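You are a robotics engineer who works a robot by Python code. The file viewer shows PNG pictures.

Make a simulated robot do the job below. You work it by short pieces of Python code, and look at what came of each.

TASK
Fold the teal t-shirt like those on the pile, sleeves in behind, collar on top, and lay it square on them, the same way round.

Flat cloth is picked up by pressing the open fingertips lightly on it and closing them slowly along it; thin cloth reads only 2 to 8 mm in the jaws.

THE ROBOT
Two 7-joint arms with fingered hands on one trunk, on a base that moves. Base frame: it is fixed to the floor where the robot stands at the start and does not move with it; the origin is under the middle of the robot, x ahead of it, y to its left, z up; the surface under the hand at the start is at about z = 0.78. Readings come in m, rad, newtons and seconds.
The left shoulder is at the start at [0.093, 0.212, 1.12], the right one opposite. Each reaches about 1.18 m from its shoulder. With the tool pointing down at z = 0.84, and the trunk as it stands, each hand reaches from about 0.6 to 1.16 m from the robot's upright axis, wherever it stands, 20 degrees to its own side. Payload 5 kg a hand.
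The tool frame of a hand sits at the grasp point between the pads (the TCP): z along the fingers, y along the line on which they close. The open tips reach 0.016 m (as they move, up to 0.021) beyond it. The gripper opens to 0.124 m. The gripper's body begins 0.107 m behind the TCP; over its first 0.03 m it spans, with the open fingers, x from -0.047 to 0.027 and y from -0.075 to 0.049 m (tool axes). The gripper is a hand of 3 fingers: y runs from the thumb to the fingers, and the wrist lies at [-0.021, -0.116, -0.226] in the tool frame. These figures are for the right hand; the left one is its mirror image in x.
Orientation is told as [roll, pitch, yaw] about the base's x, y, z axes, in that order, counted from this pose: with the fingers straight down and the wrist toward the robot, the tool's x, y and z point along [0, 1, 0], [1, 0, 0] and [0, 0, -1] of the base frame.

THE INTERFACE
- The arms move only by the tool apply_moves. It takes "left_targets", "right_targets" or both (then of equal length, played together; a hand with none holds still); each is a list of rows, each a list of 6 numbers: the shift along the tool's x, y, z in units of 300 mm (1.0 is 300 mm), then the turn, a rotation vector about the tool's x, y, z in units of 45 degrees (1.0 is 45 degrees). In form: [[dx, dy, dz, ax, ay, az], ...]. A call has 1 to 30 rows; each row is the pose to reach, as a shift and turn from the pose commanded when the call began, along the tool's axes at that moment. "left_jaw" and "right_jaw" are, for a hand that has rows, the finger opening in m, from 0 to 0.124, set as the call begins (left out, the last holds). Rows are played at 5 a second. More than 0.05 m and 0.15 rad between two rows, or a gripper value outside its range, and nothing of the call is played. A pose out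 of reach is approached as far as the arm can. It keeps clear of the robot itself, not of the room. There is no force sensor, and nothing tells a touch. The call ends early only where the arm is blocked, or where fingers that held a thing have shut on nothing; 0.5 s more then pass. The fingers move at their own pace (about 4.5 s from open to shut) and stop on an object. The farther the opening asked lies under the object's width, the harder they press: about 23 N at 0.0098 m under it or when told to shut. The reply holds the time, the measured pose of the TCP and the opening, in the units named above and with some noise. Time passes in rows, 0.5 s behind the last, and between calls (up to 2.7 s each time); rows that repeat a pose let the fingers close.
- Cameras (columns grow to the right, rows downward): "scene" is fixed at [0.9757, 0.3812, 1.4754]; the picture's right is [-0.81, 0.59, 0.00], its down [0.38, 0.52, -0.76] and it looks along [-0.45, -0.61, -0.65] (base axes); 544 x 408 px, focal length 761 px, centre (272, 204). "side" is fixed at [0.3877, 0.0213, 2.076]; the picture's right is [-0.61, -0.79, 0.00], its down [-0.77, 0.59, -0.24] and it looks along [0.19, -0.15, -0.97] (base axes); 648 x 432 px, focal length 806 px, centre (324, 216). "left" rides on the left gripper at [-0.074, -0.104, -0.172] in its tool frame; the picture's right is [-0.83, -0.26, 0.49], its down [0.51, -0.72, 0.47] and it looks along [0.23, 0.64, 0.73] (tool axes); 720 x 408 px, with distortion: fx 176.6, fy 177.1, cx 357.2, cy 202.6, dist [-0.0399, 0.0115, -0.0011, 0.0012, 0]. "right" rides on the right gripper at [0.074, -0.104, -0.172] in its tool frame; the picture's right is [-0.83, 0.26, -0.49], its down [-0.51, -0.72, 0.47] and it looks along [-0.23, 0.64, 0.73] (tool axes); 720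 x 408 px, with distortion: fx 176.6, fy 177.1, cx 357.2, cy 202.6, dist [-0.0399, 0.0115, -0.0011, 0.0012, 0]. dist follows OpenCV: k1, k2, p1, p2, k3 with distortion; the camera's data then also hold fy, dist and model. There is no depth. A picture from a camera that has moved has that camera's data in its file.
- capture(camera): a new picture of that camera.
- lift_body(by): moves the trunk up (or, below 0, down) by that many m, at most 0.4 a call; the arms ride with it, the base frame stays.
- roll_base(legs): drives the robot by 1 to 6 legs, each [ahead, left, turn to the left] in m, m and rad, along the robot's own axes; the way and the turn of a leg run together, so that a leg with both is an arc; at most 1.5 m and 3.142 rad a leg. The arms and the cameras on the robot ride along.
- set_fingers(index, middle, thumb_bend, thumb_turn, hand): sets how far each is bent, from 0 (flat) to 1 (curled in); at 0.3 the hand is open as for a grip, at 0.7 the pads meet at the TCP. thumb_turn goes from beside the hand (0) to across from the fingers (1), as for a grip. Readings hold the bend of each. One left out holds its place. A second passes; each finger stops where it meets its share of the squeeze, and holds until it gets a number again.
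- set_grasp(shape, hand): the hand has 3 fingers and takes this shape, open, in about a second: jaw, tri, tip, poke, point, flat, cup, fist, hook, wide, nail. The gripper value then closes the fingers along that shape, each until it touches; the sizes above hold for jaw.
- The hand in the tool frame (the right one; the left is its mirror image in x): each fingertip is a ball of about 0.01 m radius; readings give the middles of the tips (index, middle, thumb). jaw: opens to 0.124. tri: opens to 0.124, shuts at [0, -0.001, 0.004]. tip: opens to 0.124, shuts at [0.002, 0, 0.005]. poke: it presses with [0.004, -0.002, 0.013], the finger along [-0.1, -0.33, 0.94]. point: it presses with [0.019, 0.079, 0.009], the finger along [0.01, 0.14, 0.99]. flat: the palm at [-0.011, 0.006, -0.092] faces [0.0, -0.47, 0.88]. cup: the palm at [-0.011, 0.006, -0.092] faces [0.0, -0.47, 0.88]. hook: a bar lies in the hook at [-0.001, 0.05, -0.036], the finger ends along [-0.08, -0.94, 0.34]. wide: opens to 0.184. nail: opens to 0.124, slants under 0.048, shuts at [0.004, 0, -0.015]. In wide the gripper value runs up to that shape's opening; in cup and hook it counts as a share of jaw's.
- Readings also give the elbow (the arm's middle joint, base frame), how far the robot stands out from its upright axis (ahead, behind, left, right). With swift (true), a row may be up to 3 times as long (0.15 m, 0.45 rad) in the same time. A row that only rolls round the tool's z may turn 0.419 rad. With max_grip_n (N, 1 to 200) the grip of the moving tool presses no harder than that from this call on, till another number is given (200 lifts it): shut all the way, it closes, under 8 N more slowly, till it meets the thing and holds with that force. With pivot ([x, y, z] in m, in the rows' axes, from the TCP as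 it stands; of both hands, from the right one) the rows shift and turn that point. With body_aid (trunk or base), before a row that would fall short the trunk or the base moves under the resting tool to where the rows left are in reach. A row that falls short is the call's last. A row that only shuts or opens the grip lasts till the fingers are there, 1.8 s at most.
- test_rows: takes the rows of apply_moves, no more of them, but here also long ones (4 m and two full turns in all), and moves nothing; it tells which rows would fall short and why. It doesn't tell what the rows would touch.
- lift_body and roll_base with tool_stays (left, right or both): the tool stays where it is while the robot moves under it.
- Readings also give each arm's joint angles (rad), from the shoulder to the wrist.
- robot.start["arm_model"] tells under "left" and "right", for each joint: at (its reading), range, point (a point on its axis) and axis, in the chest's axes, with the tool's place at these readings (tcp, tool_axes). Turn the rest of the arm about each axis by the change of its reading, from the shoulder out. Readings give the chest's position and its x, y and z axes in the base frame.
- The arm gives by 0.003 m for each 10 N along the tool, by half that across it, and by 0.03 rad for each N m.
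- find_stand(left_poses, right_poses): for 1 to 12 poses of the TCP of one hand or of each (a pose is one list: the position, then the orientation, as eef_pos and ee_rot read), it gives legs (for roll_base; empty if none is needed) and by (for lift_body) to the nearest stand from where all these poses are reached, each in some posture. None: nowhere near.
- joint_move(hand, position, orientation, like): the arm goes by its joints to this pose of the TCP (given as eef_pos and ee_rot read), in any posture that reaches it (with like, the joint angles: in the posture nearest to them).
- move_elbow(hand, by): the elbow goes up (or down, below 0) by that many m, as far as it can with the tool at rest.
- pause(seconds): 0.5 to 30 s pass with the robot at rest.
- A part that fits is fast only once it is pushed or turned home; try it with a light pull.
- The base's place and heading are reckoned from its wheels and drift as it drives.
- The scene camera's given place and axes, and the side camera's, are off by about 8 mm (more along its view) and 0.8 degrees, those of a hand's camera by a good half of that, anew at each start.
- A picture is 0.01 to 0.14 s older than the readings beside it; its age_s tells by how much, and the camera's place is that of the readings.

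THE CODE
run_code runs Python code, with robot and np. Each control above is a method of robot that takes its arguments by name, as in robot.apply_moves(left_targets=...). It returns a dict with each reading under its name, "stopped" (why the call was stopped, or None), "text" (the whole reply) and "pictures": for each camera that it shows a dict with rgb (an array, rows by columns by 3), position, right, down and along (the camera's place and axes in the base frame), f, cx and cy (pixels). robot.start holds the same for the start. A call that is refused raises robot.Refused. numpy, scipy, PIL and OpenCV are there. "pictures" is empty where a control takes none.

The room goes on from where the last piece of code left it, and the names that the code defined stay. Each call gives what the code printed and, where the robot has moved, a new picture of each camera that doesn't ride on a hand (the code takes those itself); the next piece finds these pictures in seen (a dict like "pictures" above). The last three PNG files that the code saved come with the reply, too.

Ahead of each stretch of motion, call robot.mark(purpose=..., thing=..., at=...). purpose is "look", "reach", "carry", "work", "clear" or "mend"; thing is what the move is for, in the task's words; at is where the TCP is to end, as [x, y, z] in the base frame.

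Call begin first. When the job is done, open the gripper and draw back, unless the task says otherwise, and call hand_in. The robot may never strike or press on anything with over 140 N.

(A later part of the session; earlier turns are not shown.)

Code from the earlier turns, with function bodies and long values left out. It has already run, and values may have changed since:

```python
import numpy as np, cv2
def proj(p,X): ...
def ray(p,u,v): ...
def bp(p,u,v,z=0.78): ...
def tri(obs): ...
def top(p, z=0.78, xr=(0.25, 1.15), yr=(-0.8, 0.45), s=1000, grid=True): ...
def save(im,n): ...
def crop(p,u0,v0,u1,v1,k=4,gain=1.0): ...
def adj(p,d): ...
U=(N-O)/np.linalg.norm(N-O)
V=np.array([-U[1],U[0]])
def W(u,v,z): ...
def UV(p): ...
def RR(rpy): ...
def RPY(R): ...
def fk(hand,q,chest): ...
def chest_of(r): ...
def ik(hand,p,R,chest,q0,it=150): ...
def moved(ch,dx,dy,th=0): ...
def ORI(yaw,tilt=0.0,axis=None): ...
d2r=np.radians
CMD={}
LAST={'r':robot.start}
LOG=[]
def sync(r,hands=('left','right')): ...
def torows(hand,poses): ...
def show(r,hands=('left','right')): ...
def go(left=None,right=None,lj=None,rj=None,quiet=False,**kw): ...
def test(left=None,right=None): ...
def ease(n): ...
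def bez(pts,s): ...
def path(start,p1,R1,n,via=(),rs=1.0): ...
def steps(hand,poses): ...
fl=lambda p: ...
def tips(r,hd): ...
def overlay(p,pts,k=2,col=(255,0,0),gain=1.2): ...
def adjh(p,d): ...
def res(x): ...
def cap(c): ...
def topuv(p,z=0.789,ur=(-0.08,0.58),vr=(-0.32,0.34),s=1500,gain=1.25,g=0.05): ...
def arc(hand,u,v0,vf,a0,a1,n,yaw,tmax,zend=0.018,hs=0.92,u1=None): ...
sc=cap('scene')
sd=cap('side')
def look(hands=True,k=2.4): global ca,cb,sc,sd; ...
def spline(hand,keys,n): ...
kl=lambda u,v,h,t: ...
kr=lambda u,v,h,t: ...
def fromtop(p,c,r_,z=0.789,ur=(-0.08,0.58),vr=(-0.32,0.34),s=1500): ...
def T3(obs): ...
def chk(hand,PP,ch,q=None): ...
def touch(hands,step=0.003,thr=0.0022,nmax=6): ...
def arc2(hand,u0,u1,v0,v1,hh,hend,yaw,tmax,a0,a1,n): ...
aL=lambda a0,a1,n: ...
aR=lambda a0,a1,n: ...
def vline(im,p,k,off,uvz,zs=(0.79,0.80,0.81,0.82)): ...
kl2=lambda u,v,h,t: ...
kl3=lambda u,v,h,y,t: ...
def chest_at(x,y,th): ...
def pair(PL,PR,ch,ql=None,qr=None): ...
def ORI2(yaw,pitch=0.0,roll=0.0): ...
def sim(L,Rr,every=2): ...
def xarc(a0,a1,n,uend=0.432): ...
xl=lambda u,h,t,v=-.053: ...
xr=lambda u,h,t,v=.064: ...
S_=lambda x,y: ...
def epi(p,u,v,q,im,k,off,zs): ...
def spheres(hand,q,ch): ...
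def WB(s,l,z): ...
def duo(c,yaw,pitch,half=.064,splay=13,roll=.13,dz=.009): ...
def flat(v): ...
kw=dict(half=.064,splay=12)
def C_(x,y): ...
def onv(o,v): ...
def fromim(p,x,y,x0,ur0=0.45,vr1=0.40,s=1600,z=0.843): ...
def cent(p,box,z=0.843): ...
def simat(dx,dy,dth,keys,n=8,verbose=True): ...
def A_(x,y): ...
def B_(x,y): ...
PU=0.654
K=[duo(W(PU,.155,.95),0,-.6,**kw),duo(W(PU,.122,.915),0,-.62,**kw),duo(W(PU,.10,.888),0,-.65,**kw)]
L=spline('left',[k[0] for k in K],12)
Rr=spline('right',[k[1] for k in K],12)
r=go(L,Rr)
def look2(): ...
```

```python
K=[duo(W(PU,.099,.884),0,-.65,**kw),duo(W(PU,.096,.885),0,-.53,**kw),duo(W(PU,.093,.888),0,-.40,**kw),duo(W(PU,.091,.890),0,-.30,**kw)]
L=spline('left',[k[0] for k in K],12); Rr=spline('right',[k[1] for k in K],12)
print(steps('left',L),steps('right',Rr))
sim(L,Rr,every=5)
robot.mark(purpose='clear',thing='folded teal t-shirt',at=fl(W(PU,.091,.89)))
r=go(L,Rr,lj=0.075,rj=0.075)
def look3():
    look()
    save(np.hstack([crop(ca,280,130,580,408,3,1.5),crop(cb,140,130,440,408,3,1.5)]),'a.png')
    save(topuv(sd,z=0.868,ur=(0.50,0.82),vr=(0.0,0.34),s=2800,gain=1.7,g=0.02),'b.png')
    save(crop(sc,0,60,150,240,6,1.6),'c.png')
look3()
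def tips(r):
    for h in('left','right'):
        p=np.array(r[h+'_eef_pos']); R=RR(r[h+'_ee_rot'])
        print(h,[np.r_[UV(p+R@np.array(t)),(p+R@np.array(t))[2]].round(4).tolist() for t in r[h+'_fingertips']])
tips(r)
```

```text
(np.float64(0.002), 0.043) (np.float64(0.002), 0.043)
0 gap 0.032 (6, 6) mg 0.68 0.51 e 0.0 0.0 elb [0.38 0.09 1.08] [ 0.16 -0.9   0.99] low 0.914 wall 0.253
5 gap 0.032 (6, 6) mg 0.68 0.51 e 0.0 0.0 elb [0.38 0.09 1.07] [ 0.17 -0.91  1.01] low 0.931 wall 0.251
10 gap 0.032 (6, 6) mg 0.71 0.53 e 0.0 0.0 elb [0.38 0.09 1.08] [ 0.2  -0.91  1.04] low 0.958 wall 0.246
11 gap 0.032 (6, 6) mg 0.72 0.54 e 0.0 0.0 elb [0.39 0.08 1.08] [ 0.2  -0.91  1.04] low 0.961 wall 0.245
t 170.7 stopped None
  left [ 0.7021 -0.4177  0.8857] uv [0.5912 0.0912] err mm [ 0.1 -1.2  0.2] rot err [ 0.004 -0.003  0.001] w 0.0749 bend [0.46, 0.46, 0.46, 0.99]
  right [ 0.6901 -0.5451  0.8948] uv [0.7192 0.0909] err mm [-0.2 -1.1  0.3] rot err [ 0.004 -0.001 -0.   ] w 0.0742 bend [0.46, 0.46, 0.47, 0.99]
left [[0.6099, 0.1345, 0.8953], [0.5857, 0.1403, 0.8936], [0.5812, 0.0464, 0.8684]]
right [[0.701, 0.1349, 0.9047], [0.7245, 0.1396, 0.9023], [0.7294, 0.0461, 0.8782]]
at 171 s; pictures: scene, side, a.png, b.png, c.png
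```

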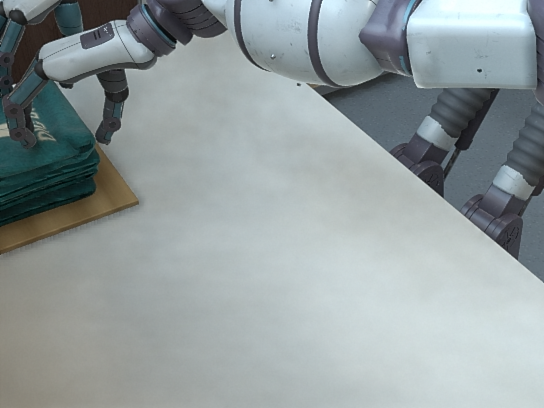

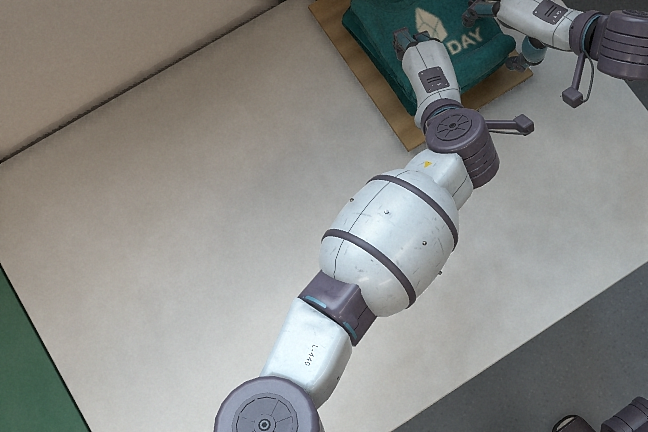

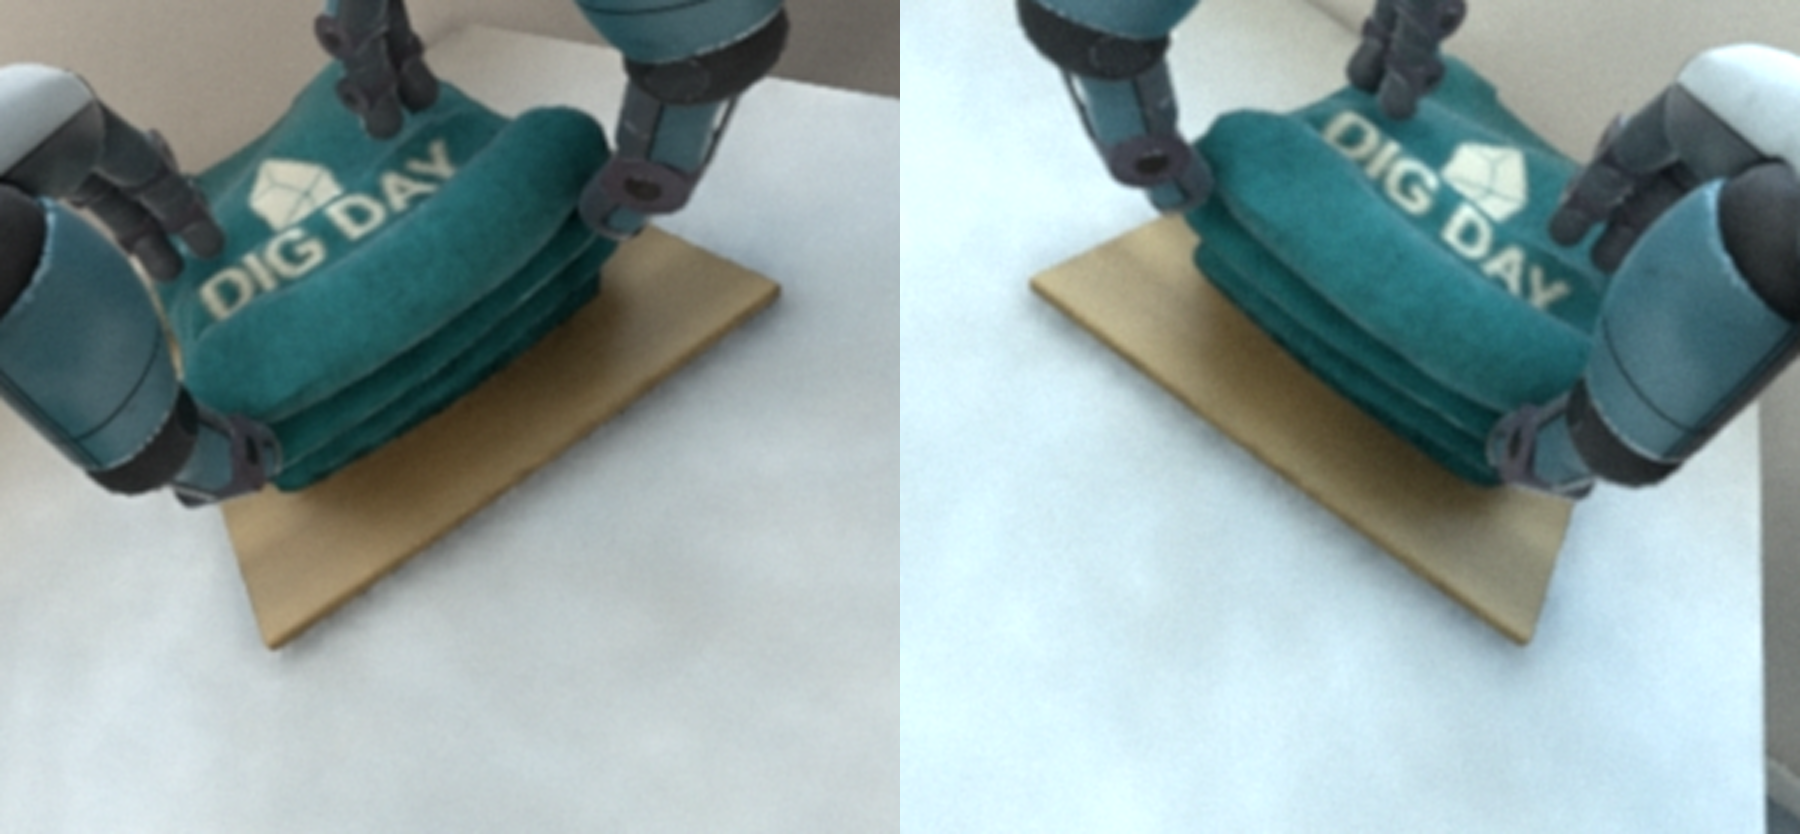

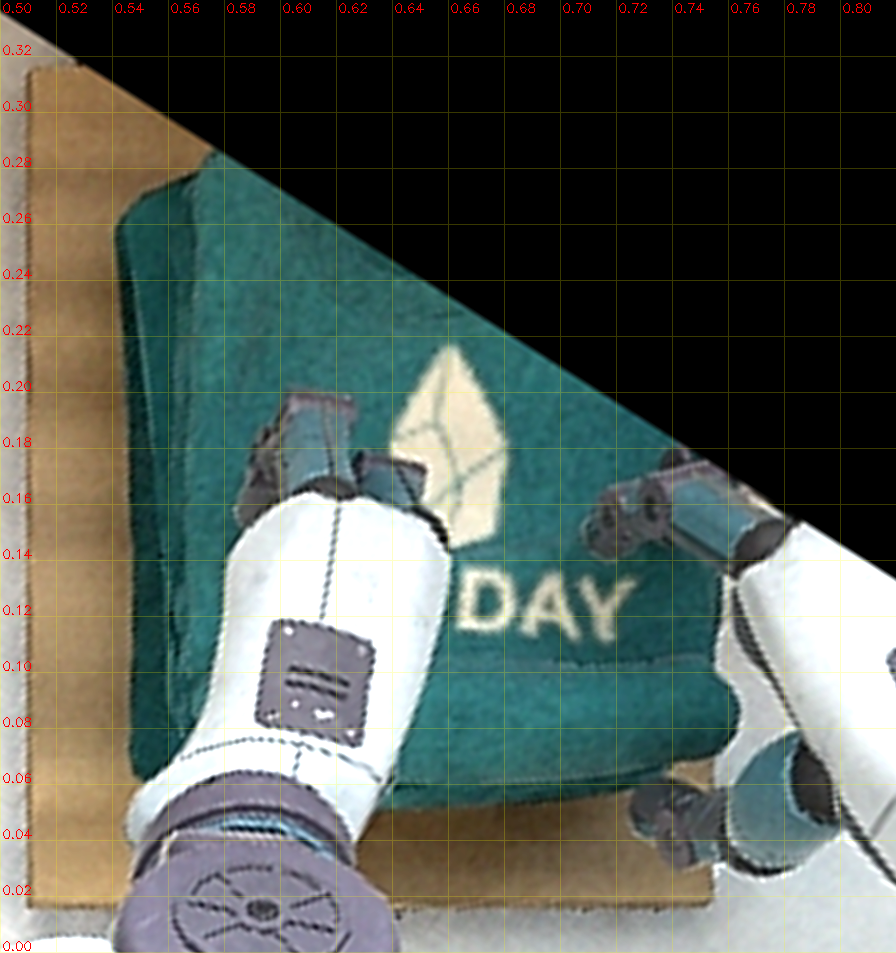

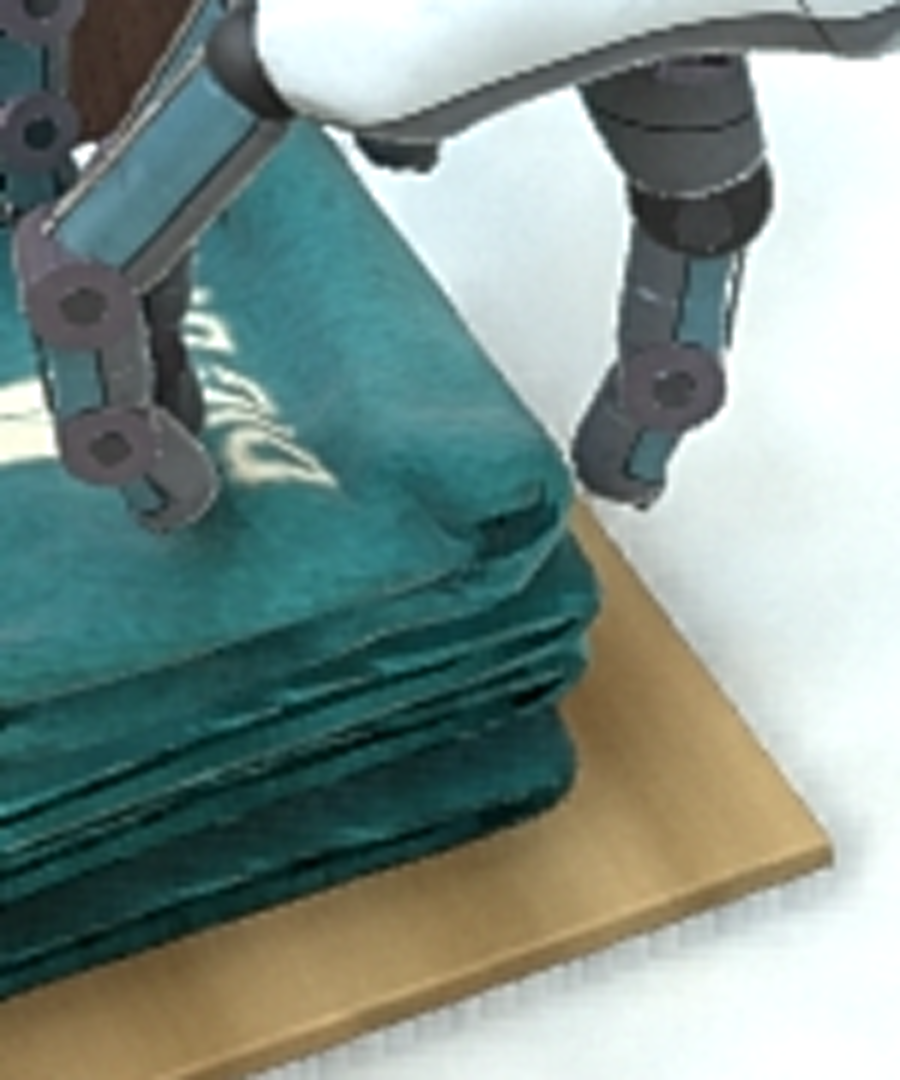

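```python
def avg(c,n=4):
    ps=[cap(c) for _ in range(n)]; p=dict(ps[0]); p['rgb']=np.mean([q['rgb'].astype(float) for q in ps],0).round().astype(np.uint8); return p
sd,sc,ca,cb=[avg(c) for c in('side','scene','left','right')]
save(np.hstack([crop(ca,325,140,505,300,5,1.6),crop(cb,215,140,395,300,5,1.6)]),'a.png')
save(crop(sc,0,70,120,200,8,1.7),'b.png')
save(crop(sd,400,0,540,110,8,1.8),'c.png')
```

```text
at 171 s; pictures: a.png, b.png, c.png
```

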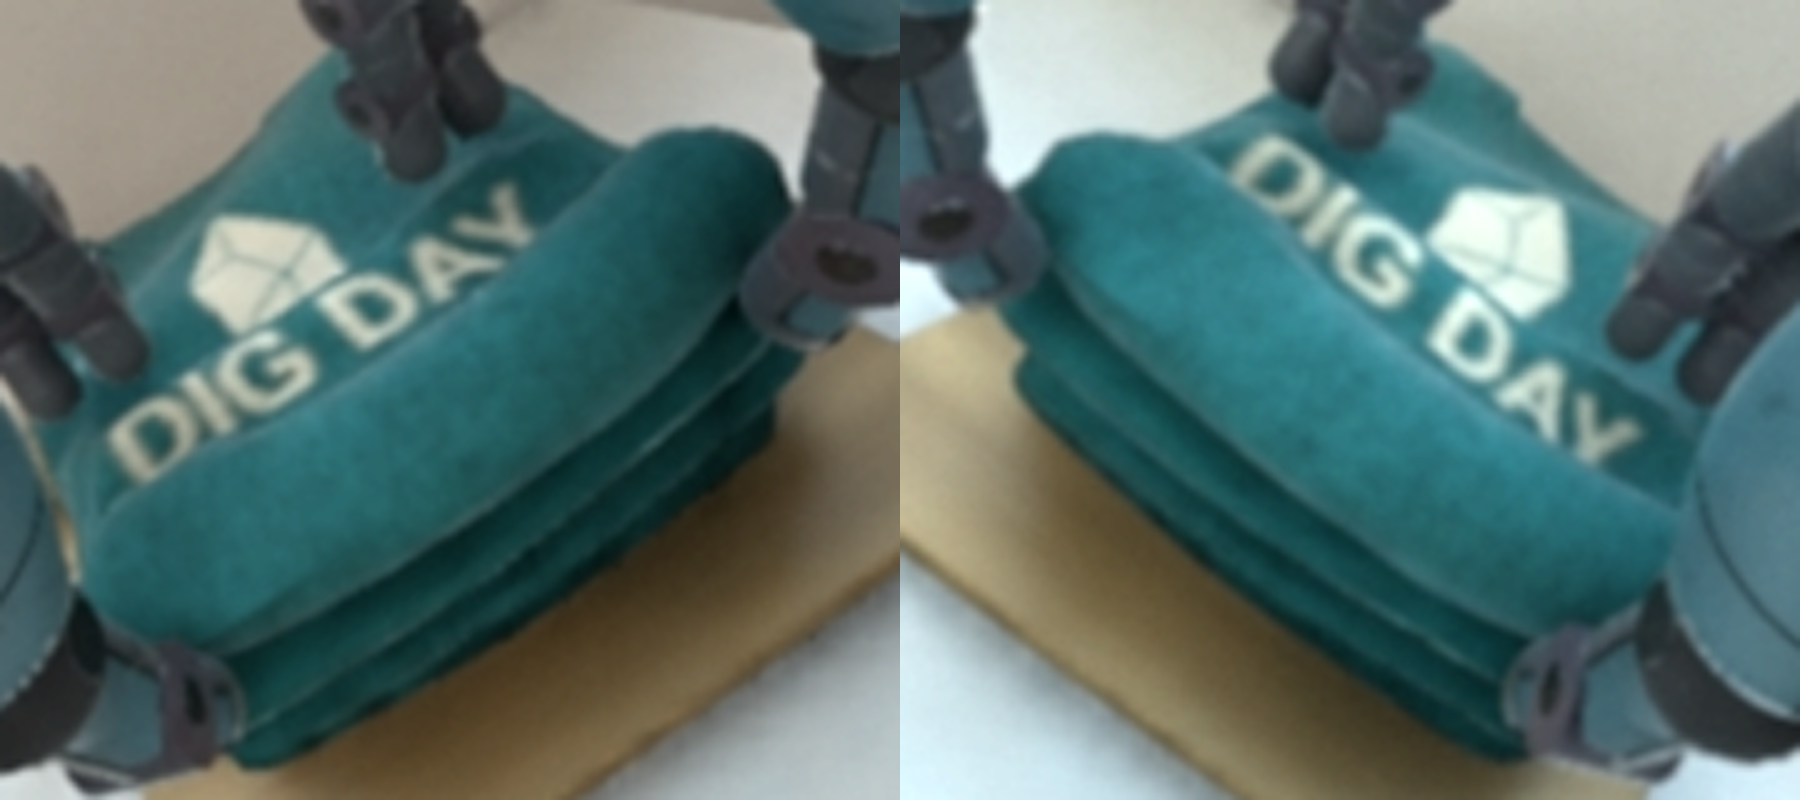

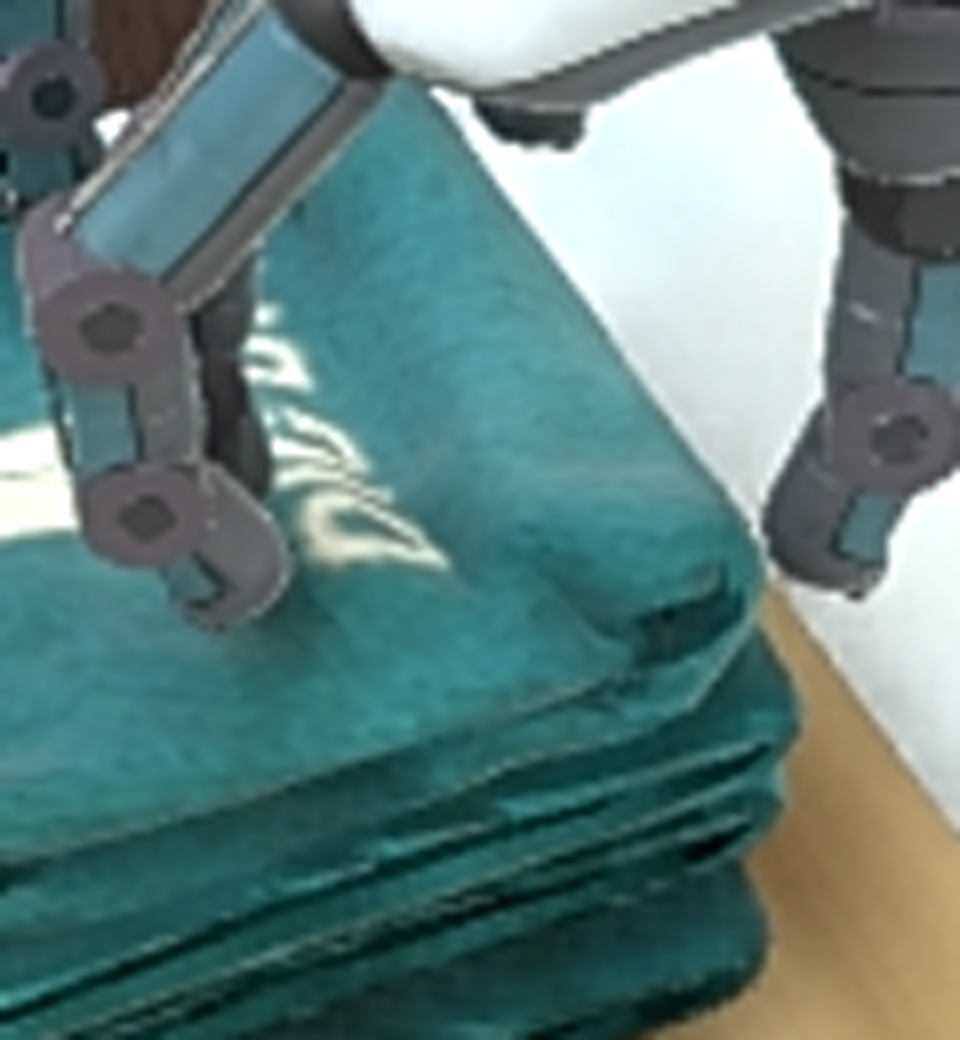

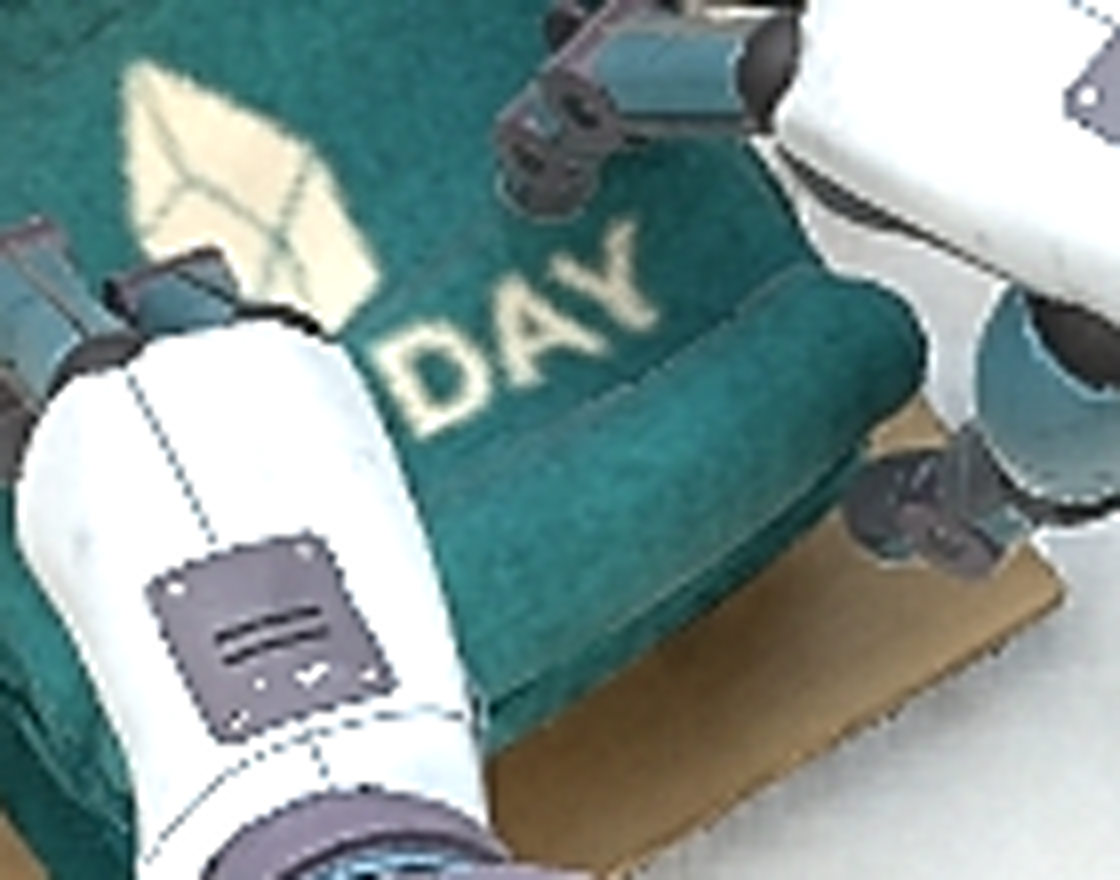

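```python
def A_(x,y): return (ca,325+x/5-.4,140+y/5-.4)
def B_(x,y): return (cb,215+(x-900)/5-.4,140+y/5-.4)
def S_(x,y): return (sd,400+x/8-.44,y/8-.44)
def C_(x,y): return (sc,x/8-.44,70+y/8-.44)
print('gem junction',T3([A_(290,272),B_(1512,268),S_(278,238)]))
print('gem tip',T3([A_(222,216),B_(1558,197),S_(135,62)]))
print('Y top right',T3([A_(515,185),B_(1637,430),S_(632,225)]))
print('D2 centre',T3([A_(365,305),B_(1470,345),S_(432,375)]))
print('D1 centre',T3([A_(150,438),B_(1275,175),C_(365,535)]))
print('D1 bottom left',T3([A_(128,482),B_(1228,170),C_(447,568)]))
# bulge crest: intersect the silhouette rays of both hand cameras with planes v=const
def onv(o,v):
    p,x,y=o; d=ray(p,x,y); c=p['position']; t=(v-UV(c)[1])/(d[:2]@V[:2]); X=c+t*d; return np.r_[UV(X),X[2]].round(4)
for nm,o in [('A right',A_(620,160)),('A right2',A_(690,128)),('A mid',A_(400,345)),('A left',A_(150,485)),('B left',B_(1170,145)),('B mid',B_(1420,365)),('B right',B_(1660,505))]:
    print(nm,[onv(o,v).tolist() for v in(0.08,0.09,0.10)])
for nm,o in [('S crest',S_(780,280)),('S crest mid',S_(560,420)),('S end',S_(928,350)),('S near',S_(870,435)),('S near mid',S_(600,630))]:
    print(nm,[np.r_[UV(bp(*o,z)),z].round(4).tolist() for z in(0.86,0.875,0.89)])
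print(UV(ca['position']),ca['position'][2],UV(cb['position']),cb['position'][2])
```

```text
gem junction (array([0.6613, 0.1644, 0.8724]), [0.006, 0.0051, 0.002])
gem tip (array([0.6567, 0.2104, 0.8788]), [0.0068, 0.0059, 0.002])
Y top right (array([0.7214, 0.1256, 0.8783]), [0.0067, 0.0053, 0.0025])
D2 centre (array([0.6686, 0.1214, 0.8747]), [0.0037, 0.0037, 0.0026])
D1 centre (array([0.5997, 0.1178, 0.8854]), [0.005, 0.0037, 0.0045])
D1 bottom left (array([0.5894, 0.1096, 0.8831]), [0.0043, 0.0027, 0.0031])
A right [[0.7302, 0.08, 0.8951], [0.7371, 0.09, 0.8867], [0.744, 0.1, 0.8783]]
A right2 [[0.7496, 0.08, 0.8907], [0.7578, 0.09, 0.882], [0.7659, 0.1, 0.8733]]
A mid [[0.6641, 0.08, 0.888], [0.6668, 0.09, 0.8792], [0.6695, 0.1, 0.8703]]
A left [[0.5978, 0.08, 0.8969], [0.5963, 0.09, 0.8887], [0.5948, 0.1, 0.8804]]
B left [[0.5899, 0.08, 0.9052], [0.5831, 0.09, 0.8969], [0.5763, 0.1, 0.8886]]
B mid [[0.6636, 0.08, 0.8957], [0.6616, 0.09, 0.8868], [0.6597, 0.1, 0.8778]]
B right [[0.7258, 0.08, 0.9032], [0.728, 0.09, 0.8947], [0.7301, 0.1, 0.8863]]
S crest [[0.749, 0.1076, 0.86], [0.742, 0.1031, 0.875], [0.735, 0.0985, 0.89]]
S crest mid [[0.6928, 0.1062, 0.86], [0.6865, 0.1016, 0.875], [0.6801, 0.0971, 0.89]]
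S end [[0.7655, 0.0785, 0.86], [0.7583, 0.0743, 0.875], [0.7511, 0.0701, 0.89]]
S near [[0.7444, 0.0694, 0.86], [0.7375, 0.0653, 0.875], [0.7305, 0.0613, 0.89]]
S near mid [[0.6731, 0.0637, 0.86], [0.667, 0.0597, 0.875], [0.661, 0.0557, 0.89]]
[ 0.62162129 -0.07731931] 1.0272499426492934 [ 0.69311765 -0.07172159] 1.0310977984908845
at 171 s; pictures: none, as the robot has not moved
```

```python
EL=(W(.52,-.005,1.04),ORI2(d2r(-10),-0.05,0.10)); ER=(W(.77,-.005,1.045),ORI2(d2r(10),-0.05,-0.10))
L=path(CMD['left'],*EL,14,via=[CMD['left'][0]+[-0.02,0,0.11]]); Rr=path(CMD['right'],*ER,14,via=[CMD['right'][0]+[-0.02,0,0.11]])
print(steps('left',L),steps('right',Rr))
sim(L,Rr,every=4)
robot.mark(purpose='clear',thing='folded teal t-shirt on the pile',at=fl((EL[0]+ER[0])/2))
r=go(L,Rr,lj=0.11,rj=0.11)
sd,sc,ca,cb=[avg(c) for c in('side','scene','left','right')]
save(np.hstack([topuv(p,z=0.872,ur=(0.50,0.82),vr=(0.0,0.36),s=2400,gain=1.6,g=0.05) for p in(ca,cb)]),'a.png')
save(topuv(sd,z=0.868,ur=(0.50,0.82),vr=(0.0,0.34),s=2800,gain=1.7,g=0.02),'b.png')
save(crop(sc,0,60,150,240,6,1.6),'c.png')
```

```text
(np.float64(0.0174), 0.022) (np.float64(0.0167), 0.022)
0 gap 0.031 (6, 6) mg 0.71 0.53 e 0.0 0.0 elb [0.41 0.09 1.15] [ 0.21 -0.91  1.05] low 0.966 wall 0.247
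4 gap 0.039 (6, 6) mg 0.65 0.48 e 0.0 0.0 elb [0.4  0.1  1.16] [ 0.21 -0.92  1.07] low 0.995 wall 0.261
8 gap 0.076 (6, 6) mg 0.57 0.41 e 0.0 0.0 elb [0.39 0.12 1.19] [ 0.21 -0.94  1.11] low 1.031 wall 0.291
12 gap 0.127 (6, 6) mg 0.48 0.36 e 0.0 0.0 elb [0.38 0.15 1.21] [ 0.19 -0.96  1.14] low 1.064 wall 0.326
13 gap 0.137 (6, 6) mg 0.47 0.35 e 0.0 0.0 elb [0.37 0.16 1.21] [ 0.18 -0.96  1.15] low 1.07 wall 0.332
t 174.0 stopped None
  left [ 0.6129 -0.3391  1.04  ] uv [ 0.5211 -0.0049] err mm [ 0.  -1.1  0. ] rot err [-0.001 -0.001  0.001] w 0.1098 bend [0.35, 0.34, 0.35, 0.98]
  right [ 0.59   -0.5883  1.0448] uv [ 0.7713 -0.0048] err mm [ 0.  -1.3 -0.2] rot err [-0.002 -0.002  0.   ] w 0.1088 bend [0.34, 0.35, 0.36, 0.98]
at 174 s; pictures: scene, side, a.png, b.png, c.png
```

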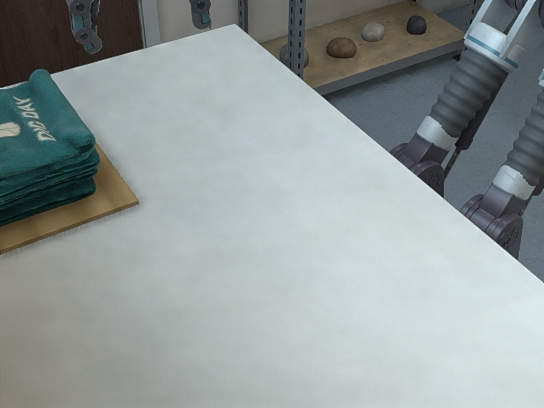

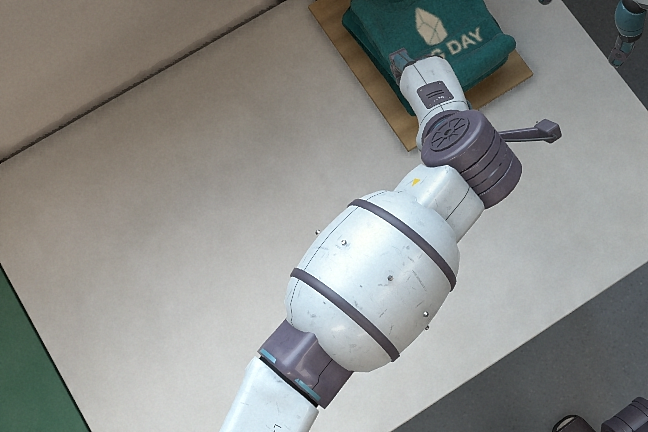

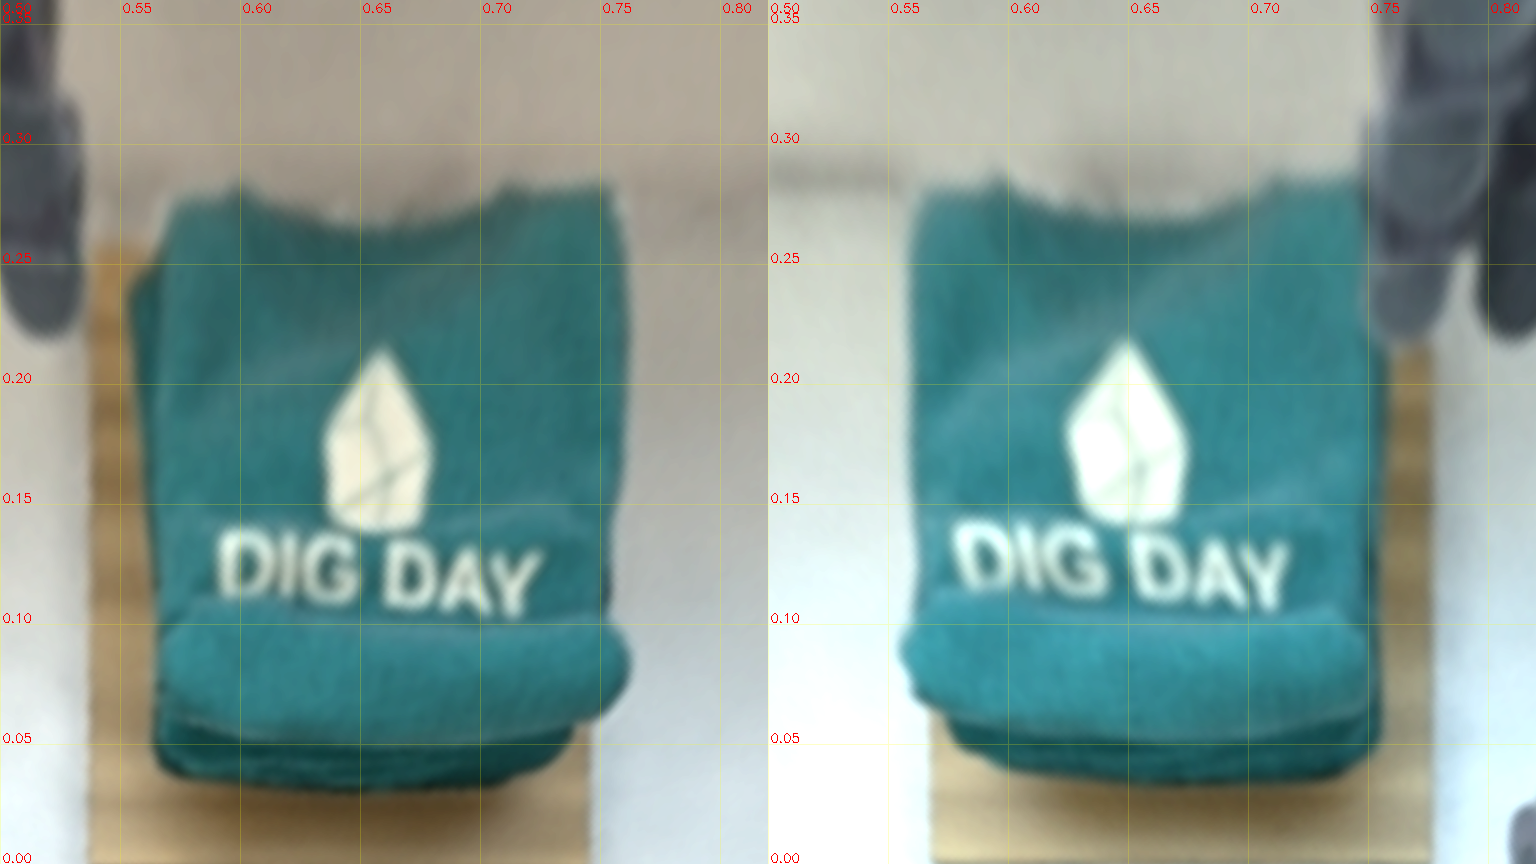

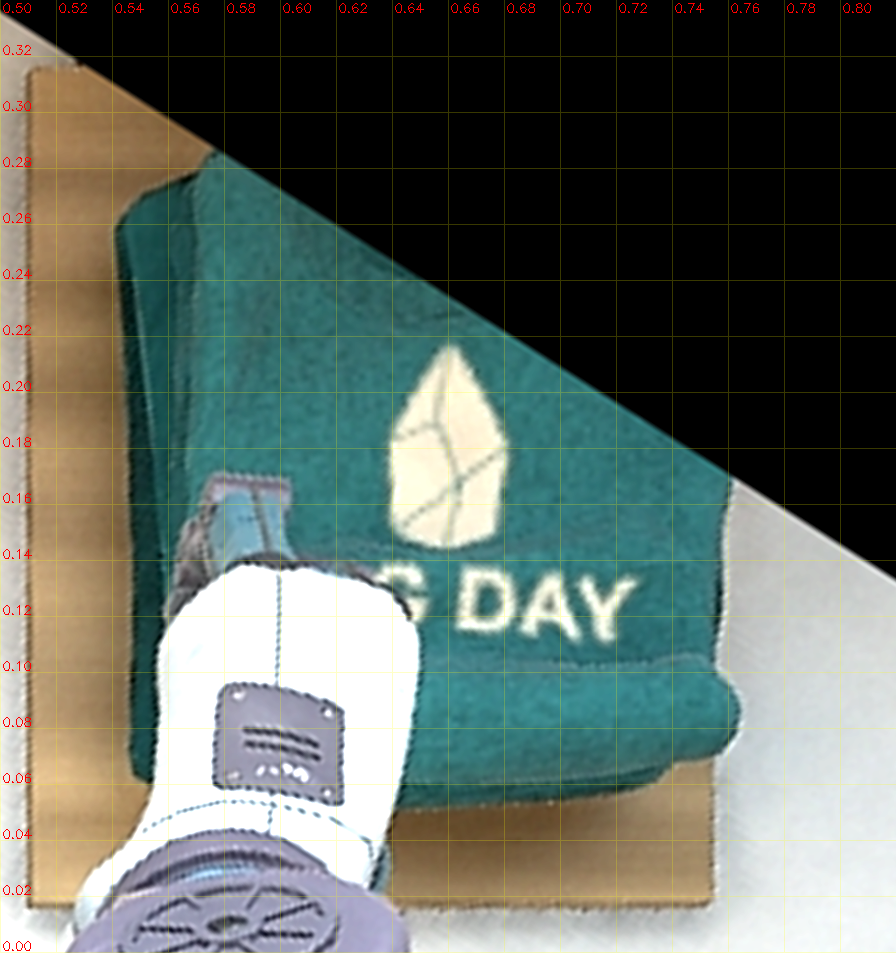

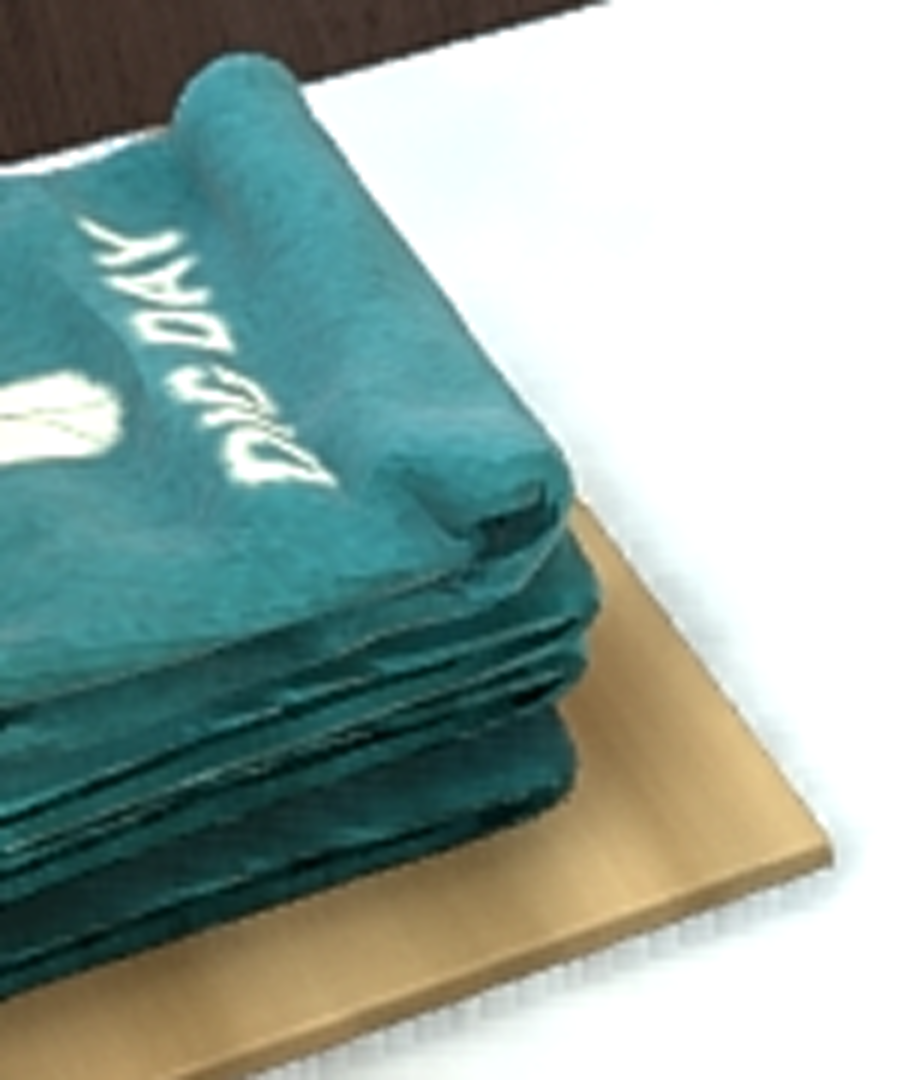

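```python
save(np.hstack([crop(ca,370,140,530,290,5.5,1.6),crop(cb,195,140,355,290,5.5,1.6)]),'a.png')
print(len(LOG),[ (i,round(x['t'],1),list(x['pictures'].keys())) for i,x in enumerate(LOG)][-22:])
def C_(x,y): return (sc,x/6-.42,60+y/6-.42)
def onu(o,u):
    p,x,y=o; d=ray(p,x,y); c=p['position']; t=(u-UV(c)[0])/(d[:2]@U[:2]); X=c+t*d; return np.r_[UV(X),X[2]].round(4)
for nm,o in [('roll top',C_(240,52)),('roll far foot',C_(170,125)),('right edge at text',C_(40,177)),('roll near',C_(302,90))]:
    print(nm,[onu(o,u).tolist() for u in(0.735,0.745,0.755)])
for nm,o in [('left roll top',C_(545,455)),('left edge top',C_(300,620)),('left edge top2',C_(0,708)),('left low edge',C_(520,595)),('pile top left',C_(300,722)),('pile top left2',C_(0,822))]:
    print(nm,[onu(o,u).tolist() for u in(0.562,0.568,0.575)])
```

```text
64 [(42, 103.3, []), (43, 106.0, []), (44, 111.1, []), (45, 116.2, []), (46, 117.9, []), (47, 120.8, []), (48, 126.2, []), (49, 126.7, []), (50, 127.4, []), (51, 128.1, []), (52, 131.6, []), (53, 135.8, []), (54, 136.6, []), (55, 137.3, []), (56, 140.0, []), (57, 147.3, []), (58, 152.6, []), (59, 160.3, []), (60, 164.3, []), (61, 167.9, []), (62, 170.7, []), (63, 174.0, [])]
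roll top [[0.735, 0.0806, 0.9065], [0.745, 0.0784, 0.9006], [0.755, 0.0763, 0.8947]]
roll far foot [[0.735, 0.1, 0.8928], [0.745, 0.098, 0.8868], [0.755, 0.0961, 0.8808]]
right edge at text [[0.735, 0.1314, 0.8887], [0.745, 0.1297, 0.8827], [0.755, 0.1281, 0.8767]]
roll near [[0.735, 0.0684, 0.8924], [0.745, 0.0661, 0.8864], [0.755, 0.0638, 0.8804]]
left roll top [[0.562, 0.0741, 0.8969], [0.568, 0.0724, 0.8926], [0.575, 0.0705, 0.8875]]
left edge top [[0.562, 0.1312, 0.8756], [0.568, 0.13, 0.8711], [0.575, 0.1286, 0.8658]]
left edge top2 [[0.562, 0.1935, 0.8778], [0.568, 0.1927, 0.8733], [0.575, 0.1919, 0.868]]
left low edge [[0.562, 0.0848, 0.864], [0.568, 0.0833, 0.8594], [0.575, 0.0815, 0.854]]
pile top left [[0.562, 0.136, 0.8502], [0.568, 0.1348, 0.8454], [0.575, 0.1335, 0.8399]]
pile top left2 [[0.562, 0.1997, 0.8501], [0.568, 0.199, 0.8454], [0.575, 0.1983, 0.8399]]
at 174 s; pictures: a.png
```

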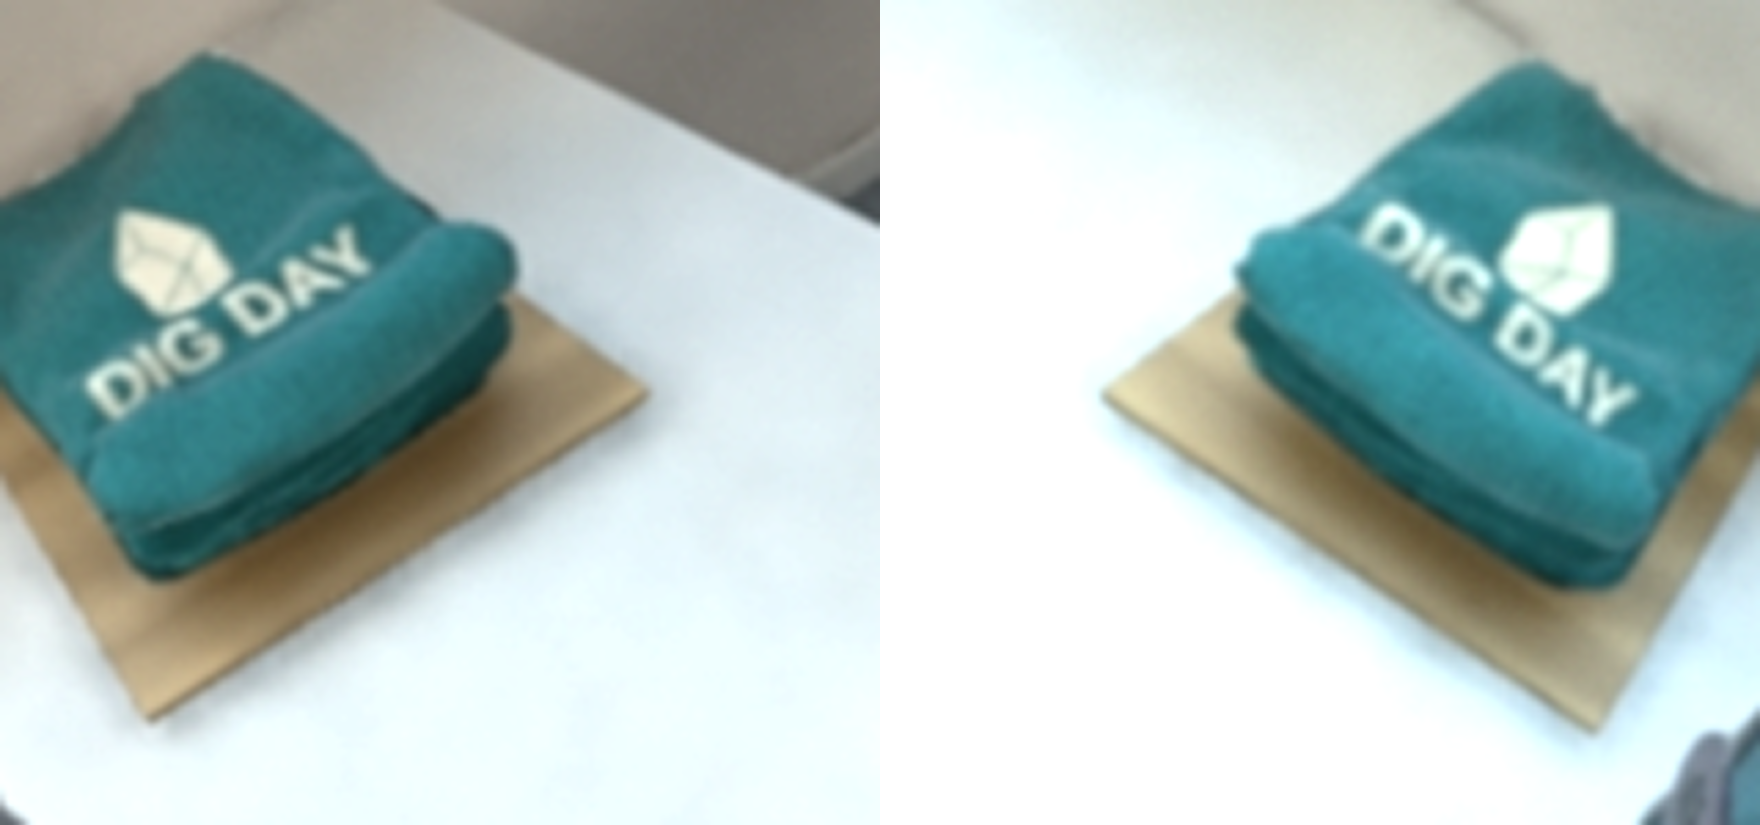

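```python
r=LAST['r']
def tippose(h,u,v,z,R):
    t=np.mean(r[h+'_fingertips'][:2],0); return (W(u,v,z)-R@t,R)
RL,RRr=[x[1] for x in duo(W(PU,0,1),0,-.2,splay=10,roll=.10)]
uL,uR=0.593,0.719
P={}
for h,u,R,dz in(('left',uL,RL,-.0045),('right',uR,RRr,.0045)):
    above=tippose(h,u,.104,.912+dz,R); mid=tippose(h,u,.094,.892+dz,R); low=tippose(h,u,.085,.876+dz,R)
    a=path(CMD[h],*above,11,via=[above[0]+[0,0,.07]])
    b=[(bez([above[0],mid[0],low[0]],s),R) for s in np.linspace(0,1,7)[1:]]
    P[h]=a+b
print(steps('left',P['left']),steps('right',P['right']))
sim(P['left'],P['right'],every=4)
t=robot.test_rows(left_targets=torows('left',P['left']),right_targets=torows('right',P['right']))['text']; print(t)
if t.startswith('every row'):
    robot.mark(purpose='work',thing='fold edge of the teal t-shirt',at=fl((P['left'][-1][0]+P['right'][-1][0])/2))
    r=go(P['left'],P['right'])
    tips(r); look3()
    save(np.hstack([crop(ca,300,110,520,300,4,1.6),crop(cb,200,110,420,300,4,1.6)]),'a.png')
```

```text
(np.float64(0.0189), 0.017) (np.float64(0.0172), 0.017)
0 gap 0.125 (6, 6) mg 0.48 0.35 e 0.0 0.0 elb [0.38 0.15 1.25] [ 0.19 -0.96  1.14] low 1.055 wall 0.327
4 gap 0.062 (6, 6) mg 0.55 0.39 e 0.0 0.0 elb [0.4  0.12 1.2 ] [ 0.2  -0.94  1.11] low 1.031 wall 0.303
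8 gap 0.03 (6, 6) mg 0.6 0.42 e 0.0 0.0 elb [0.4  0.1  1.14] [ 0.2  -0.93  1.08] low 1.003 wall 0.293
12 gap 0.027 (6, 6) mg 0.6 0.42 e 0.0 0.0 elb [0.39 0.1  1.11] [ 0.19 -0.93  1.07] low 0.991 wall 0.299
16 gap 0.027 (6, 6) mg 0.59 0.41 e 0.0 0.0 elb [0.38 0.1  1.08] [ 0.18 -0.93  1.06] low 0.982 wall 0.312
every row is in reach
left fingertips at the last pose, as now bent (base frame): [[0.692, -0.431, 0.872], [0.699, -0.408, 0.871], [0.571, -0.389, 0.847]]
right fingertips at the last pose, as now bent (base frame): [[0.683, -0.532, 0.882], [0.685, -0.557, 0.88], [0.556, -0.553, 0.857]]
t 177.7 stopped None
  left [ 0.6322 -0.4063  0.8647] uv [0.5862 0.0205] err mm [-0.6 -1.1  0.8] rot err [ 0.     0.002 -0.   ] w 0.1098 bend [0.35, 0.34, 0.35, 0.98]
  right [ 0.6197 -0.5474  0.8733] uv [0.7279 0.021 ] err mm [-0.3 -0.9  0.2] rot err [ 0.003  0.003 -0.004] w 0.1088 bend [0.34, 0.35, 0.36, 0.98]
left [[0.6054, 0.0817, 0.8724], [0.583, 0.0874, 0.872], [0.5752, -0.0422, 0.8477]]
right [[0.7073, 0.0831, 0.8817], [0.733, 0.0867, 0.8794], [0.7399, -0.0421, 0.858]]
at 178 s; pictures: scene, side, b.png, c.png, a.png
```

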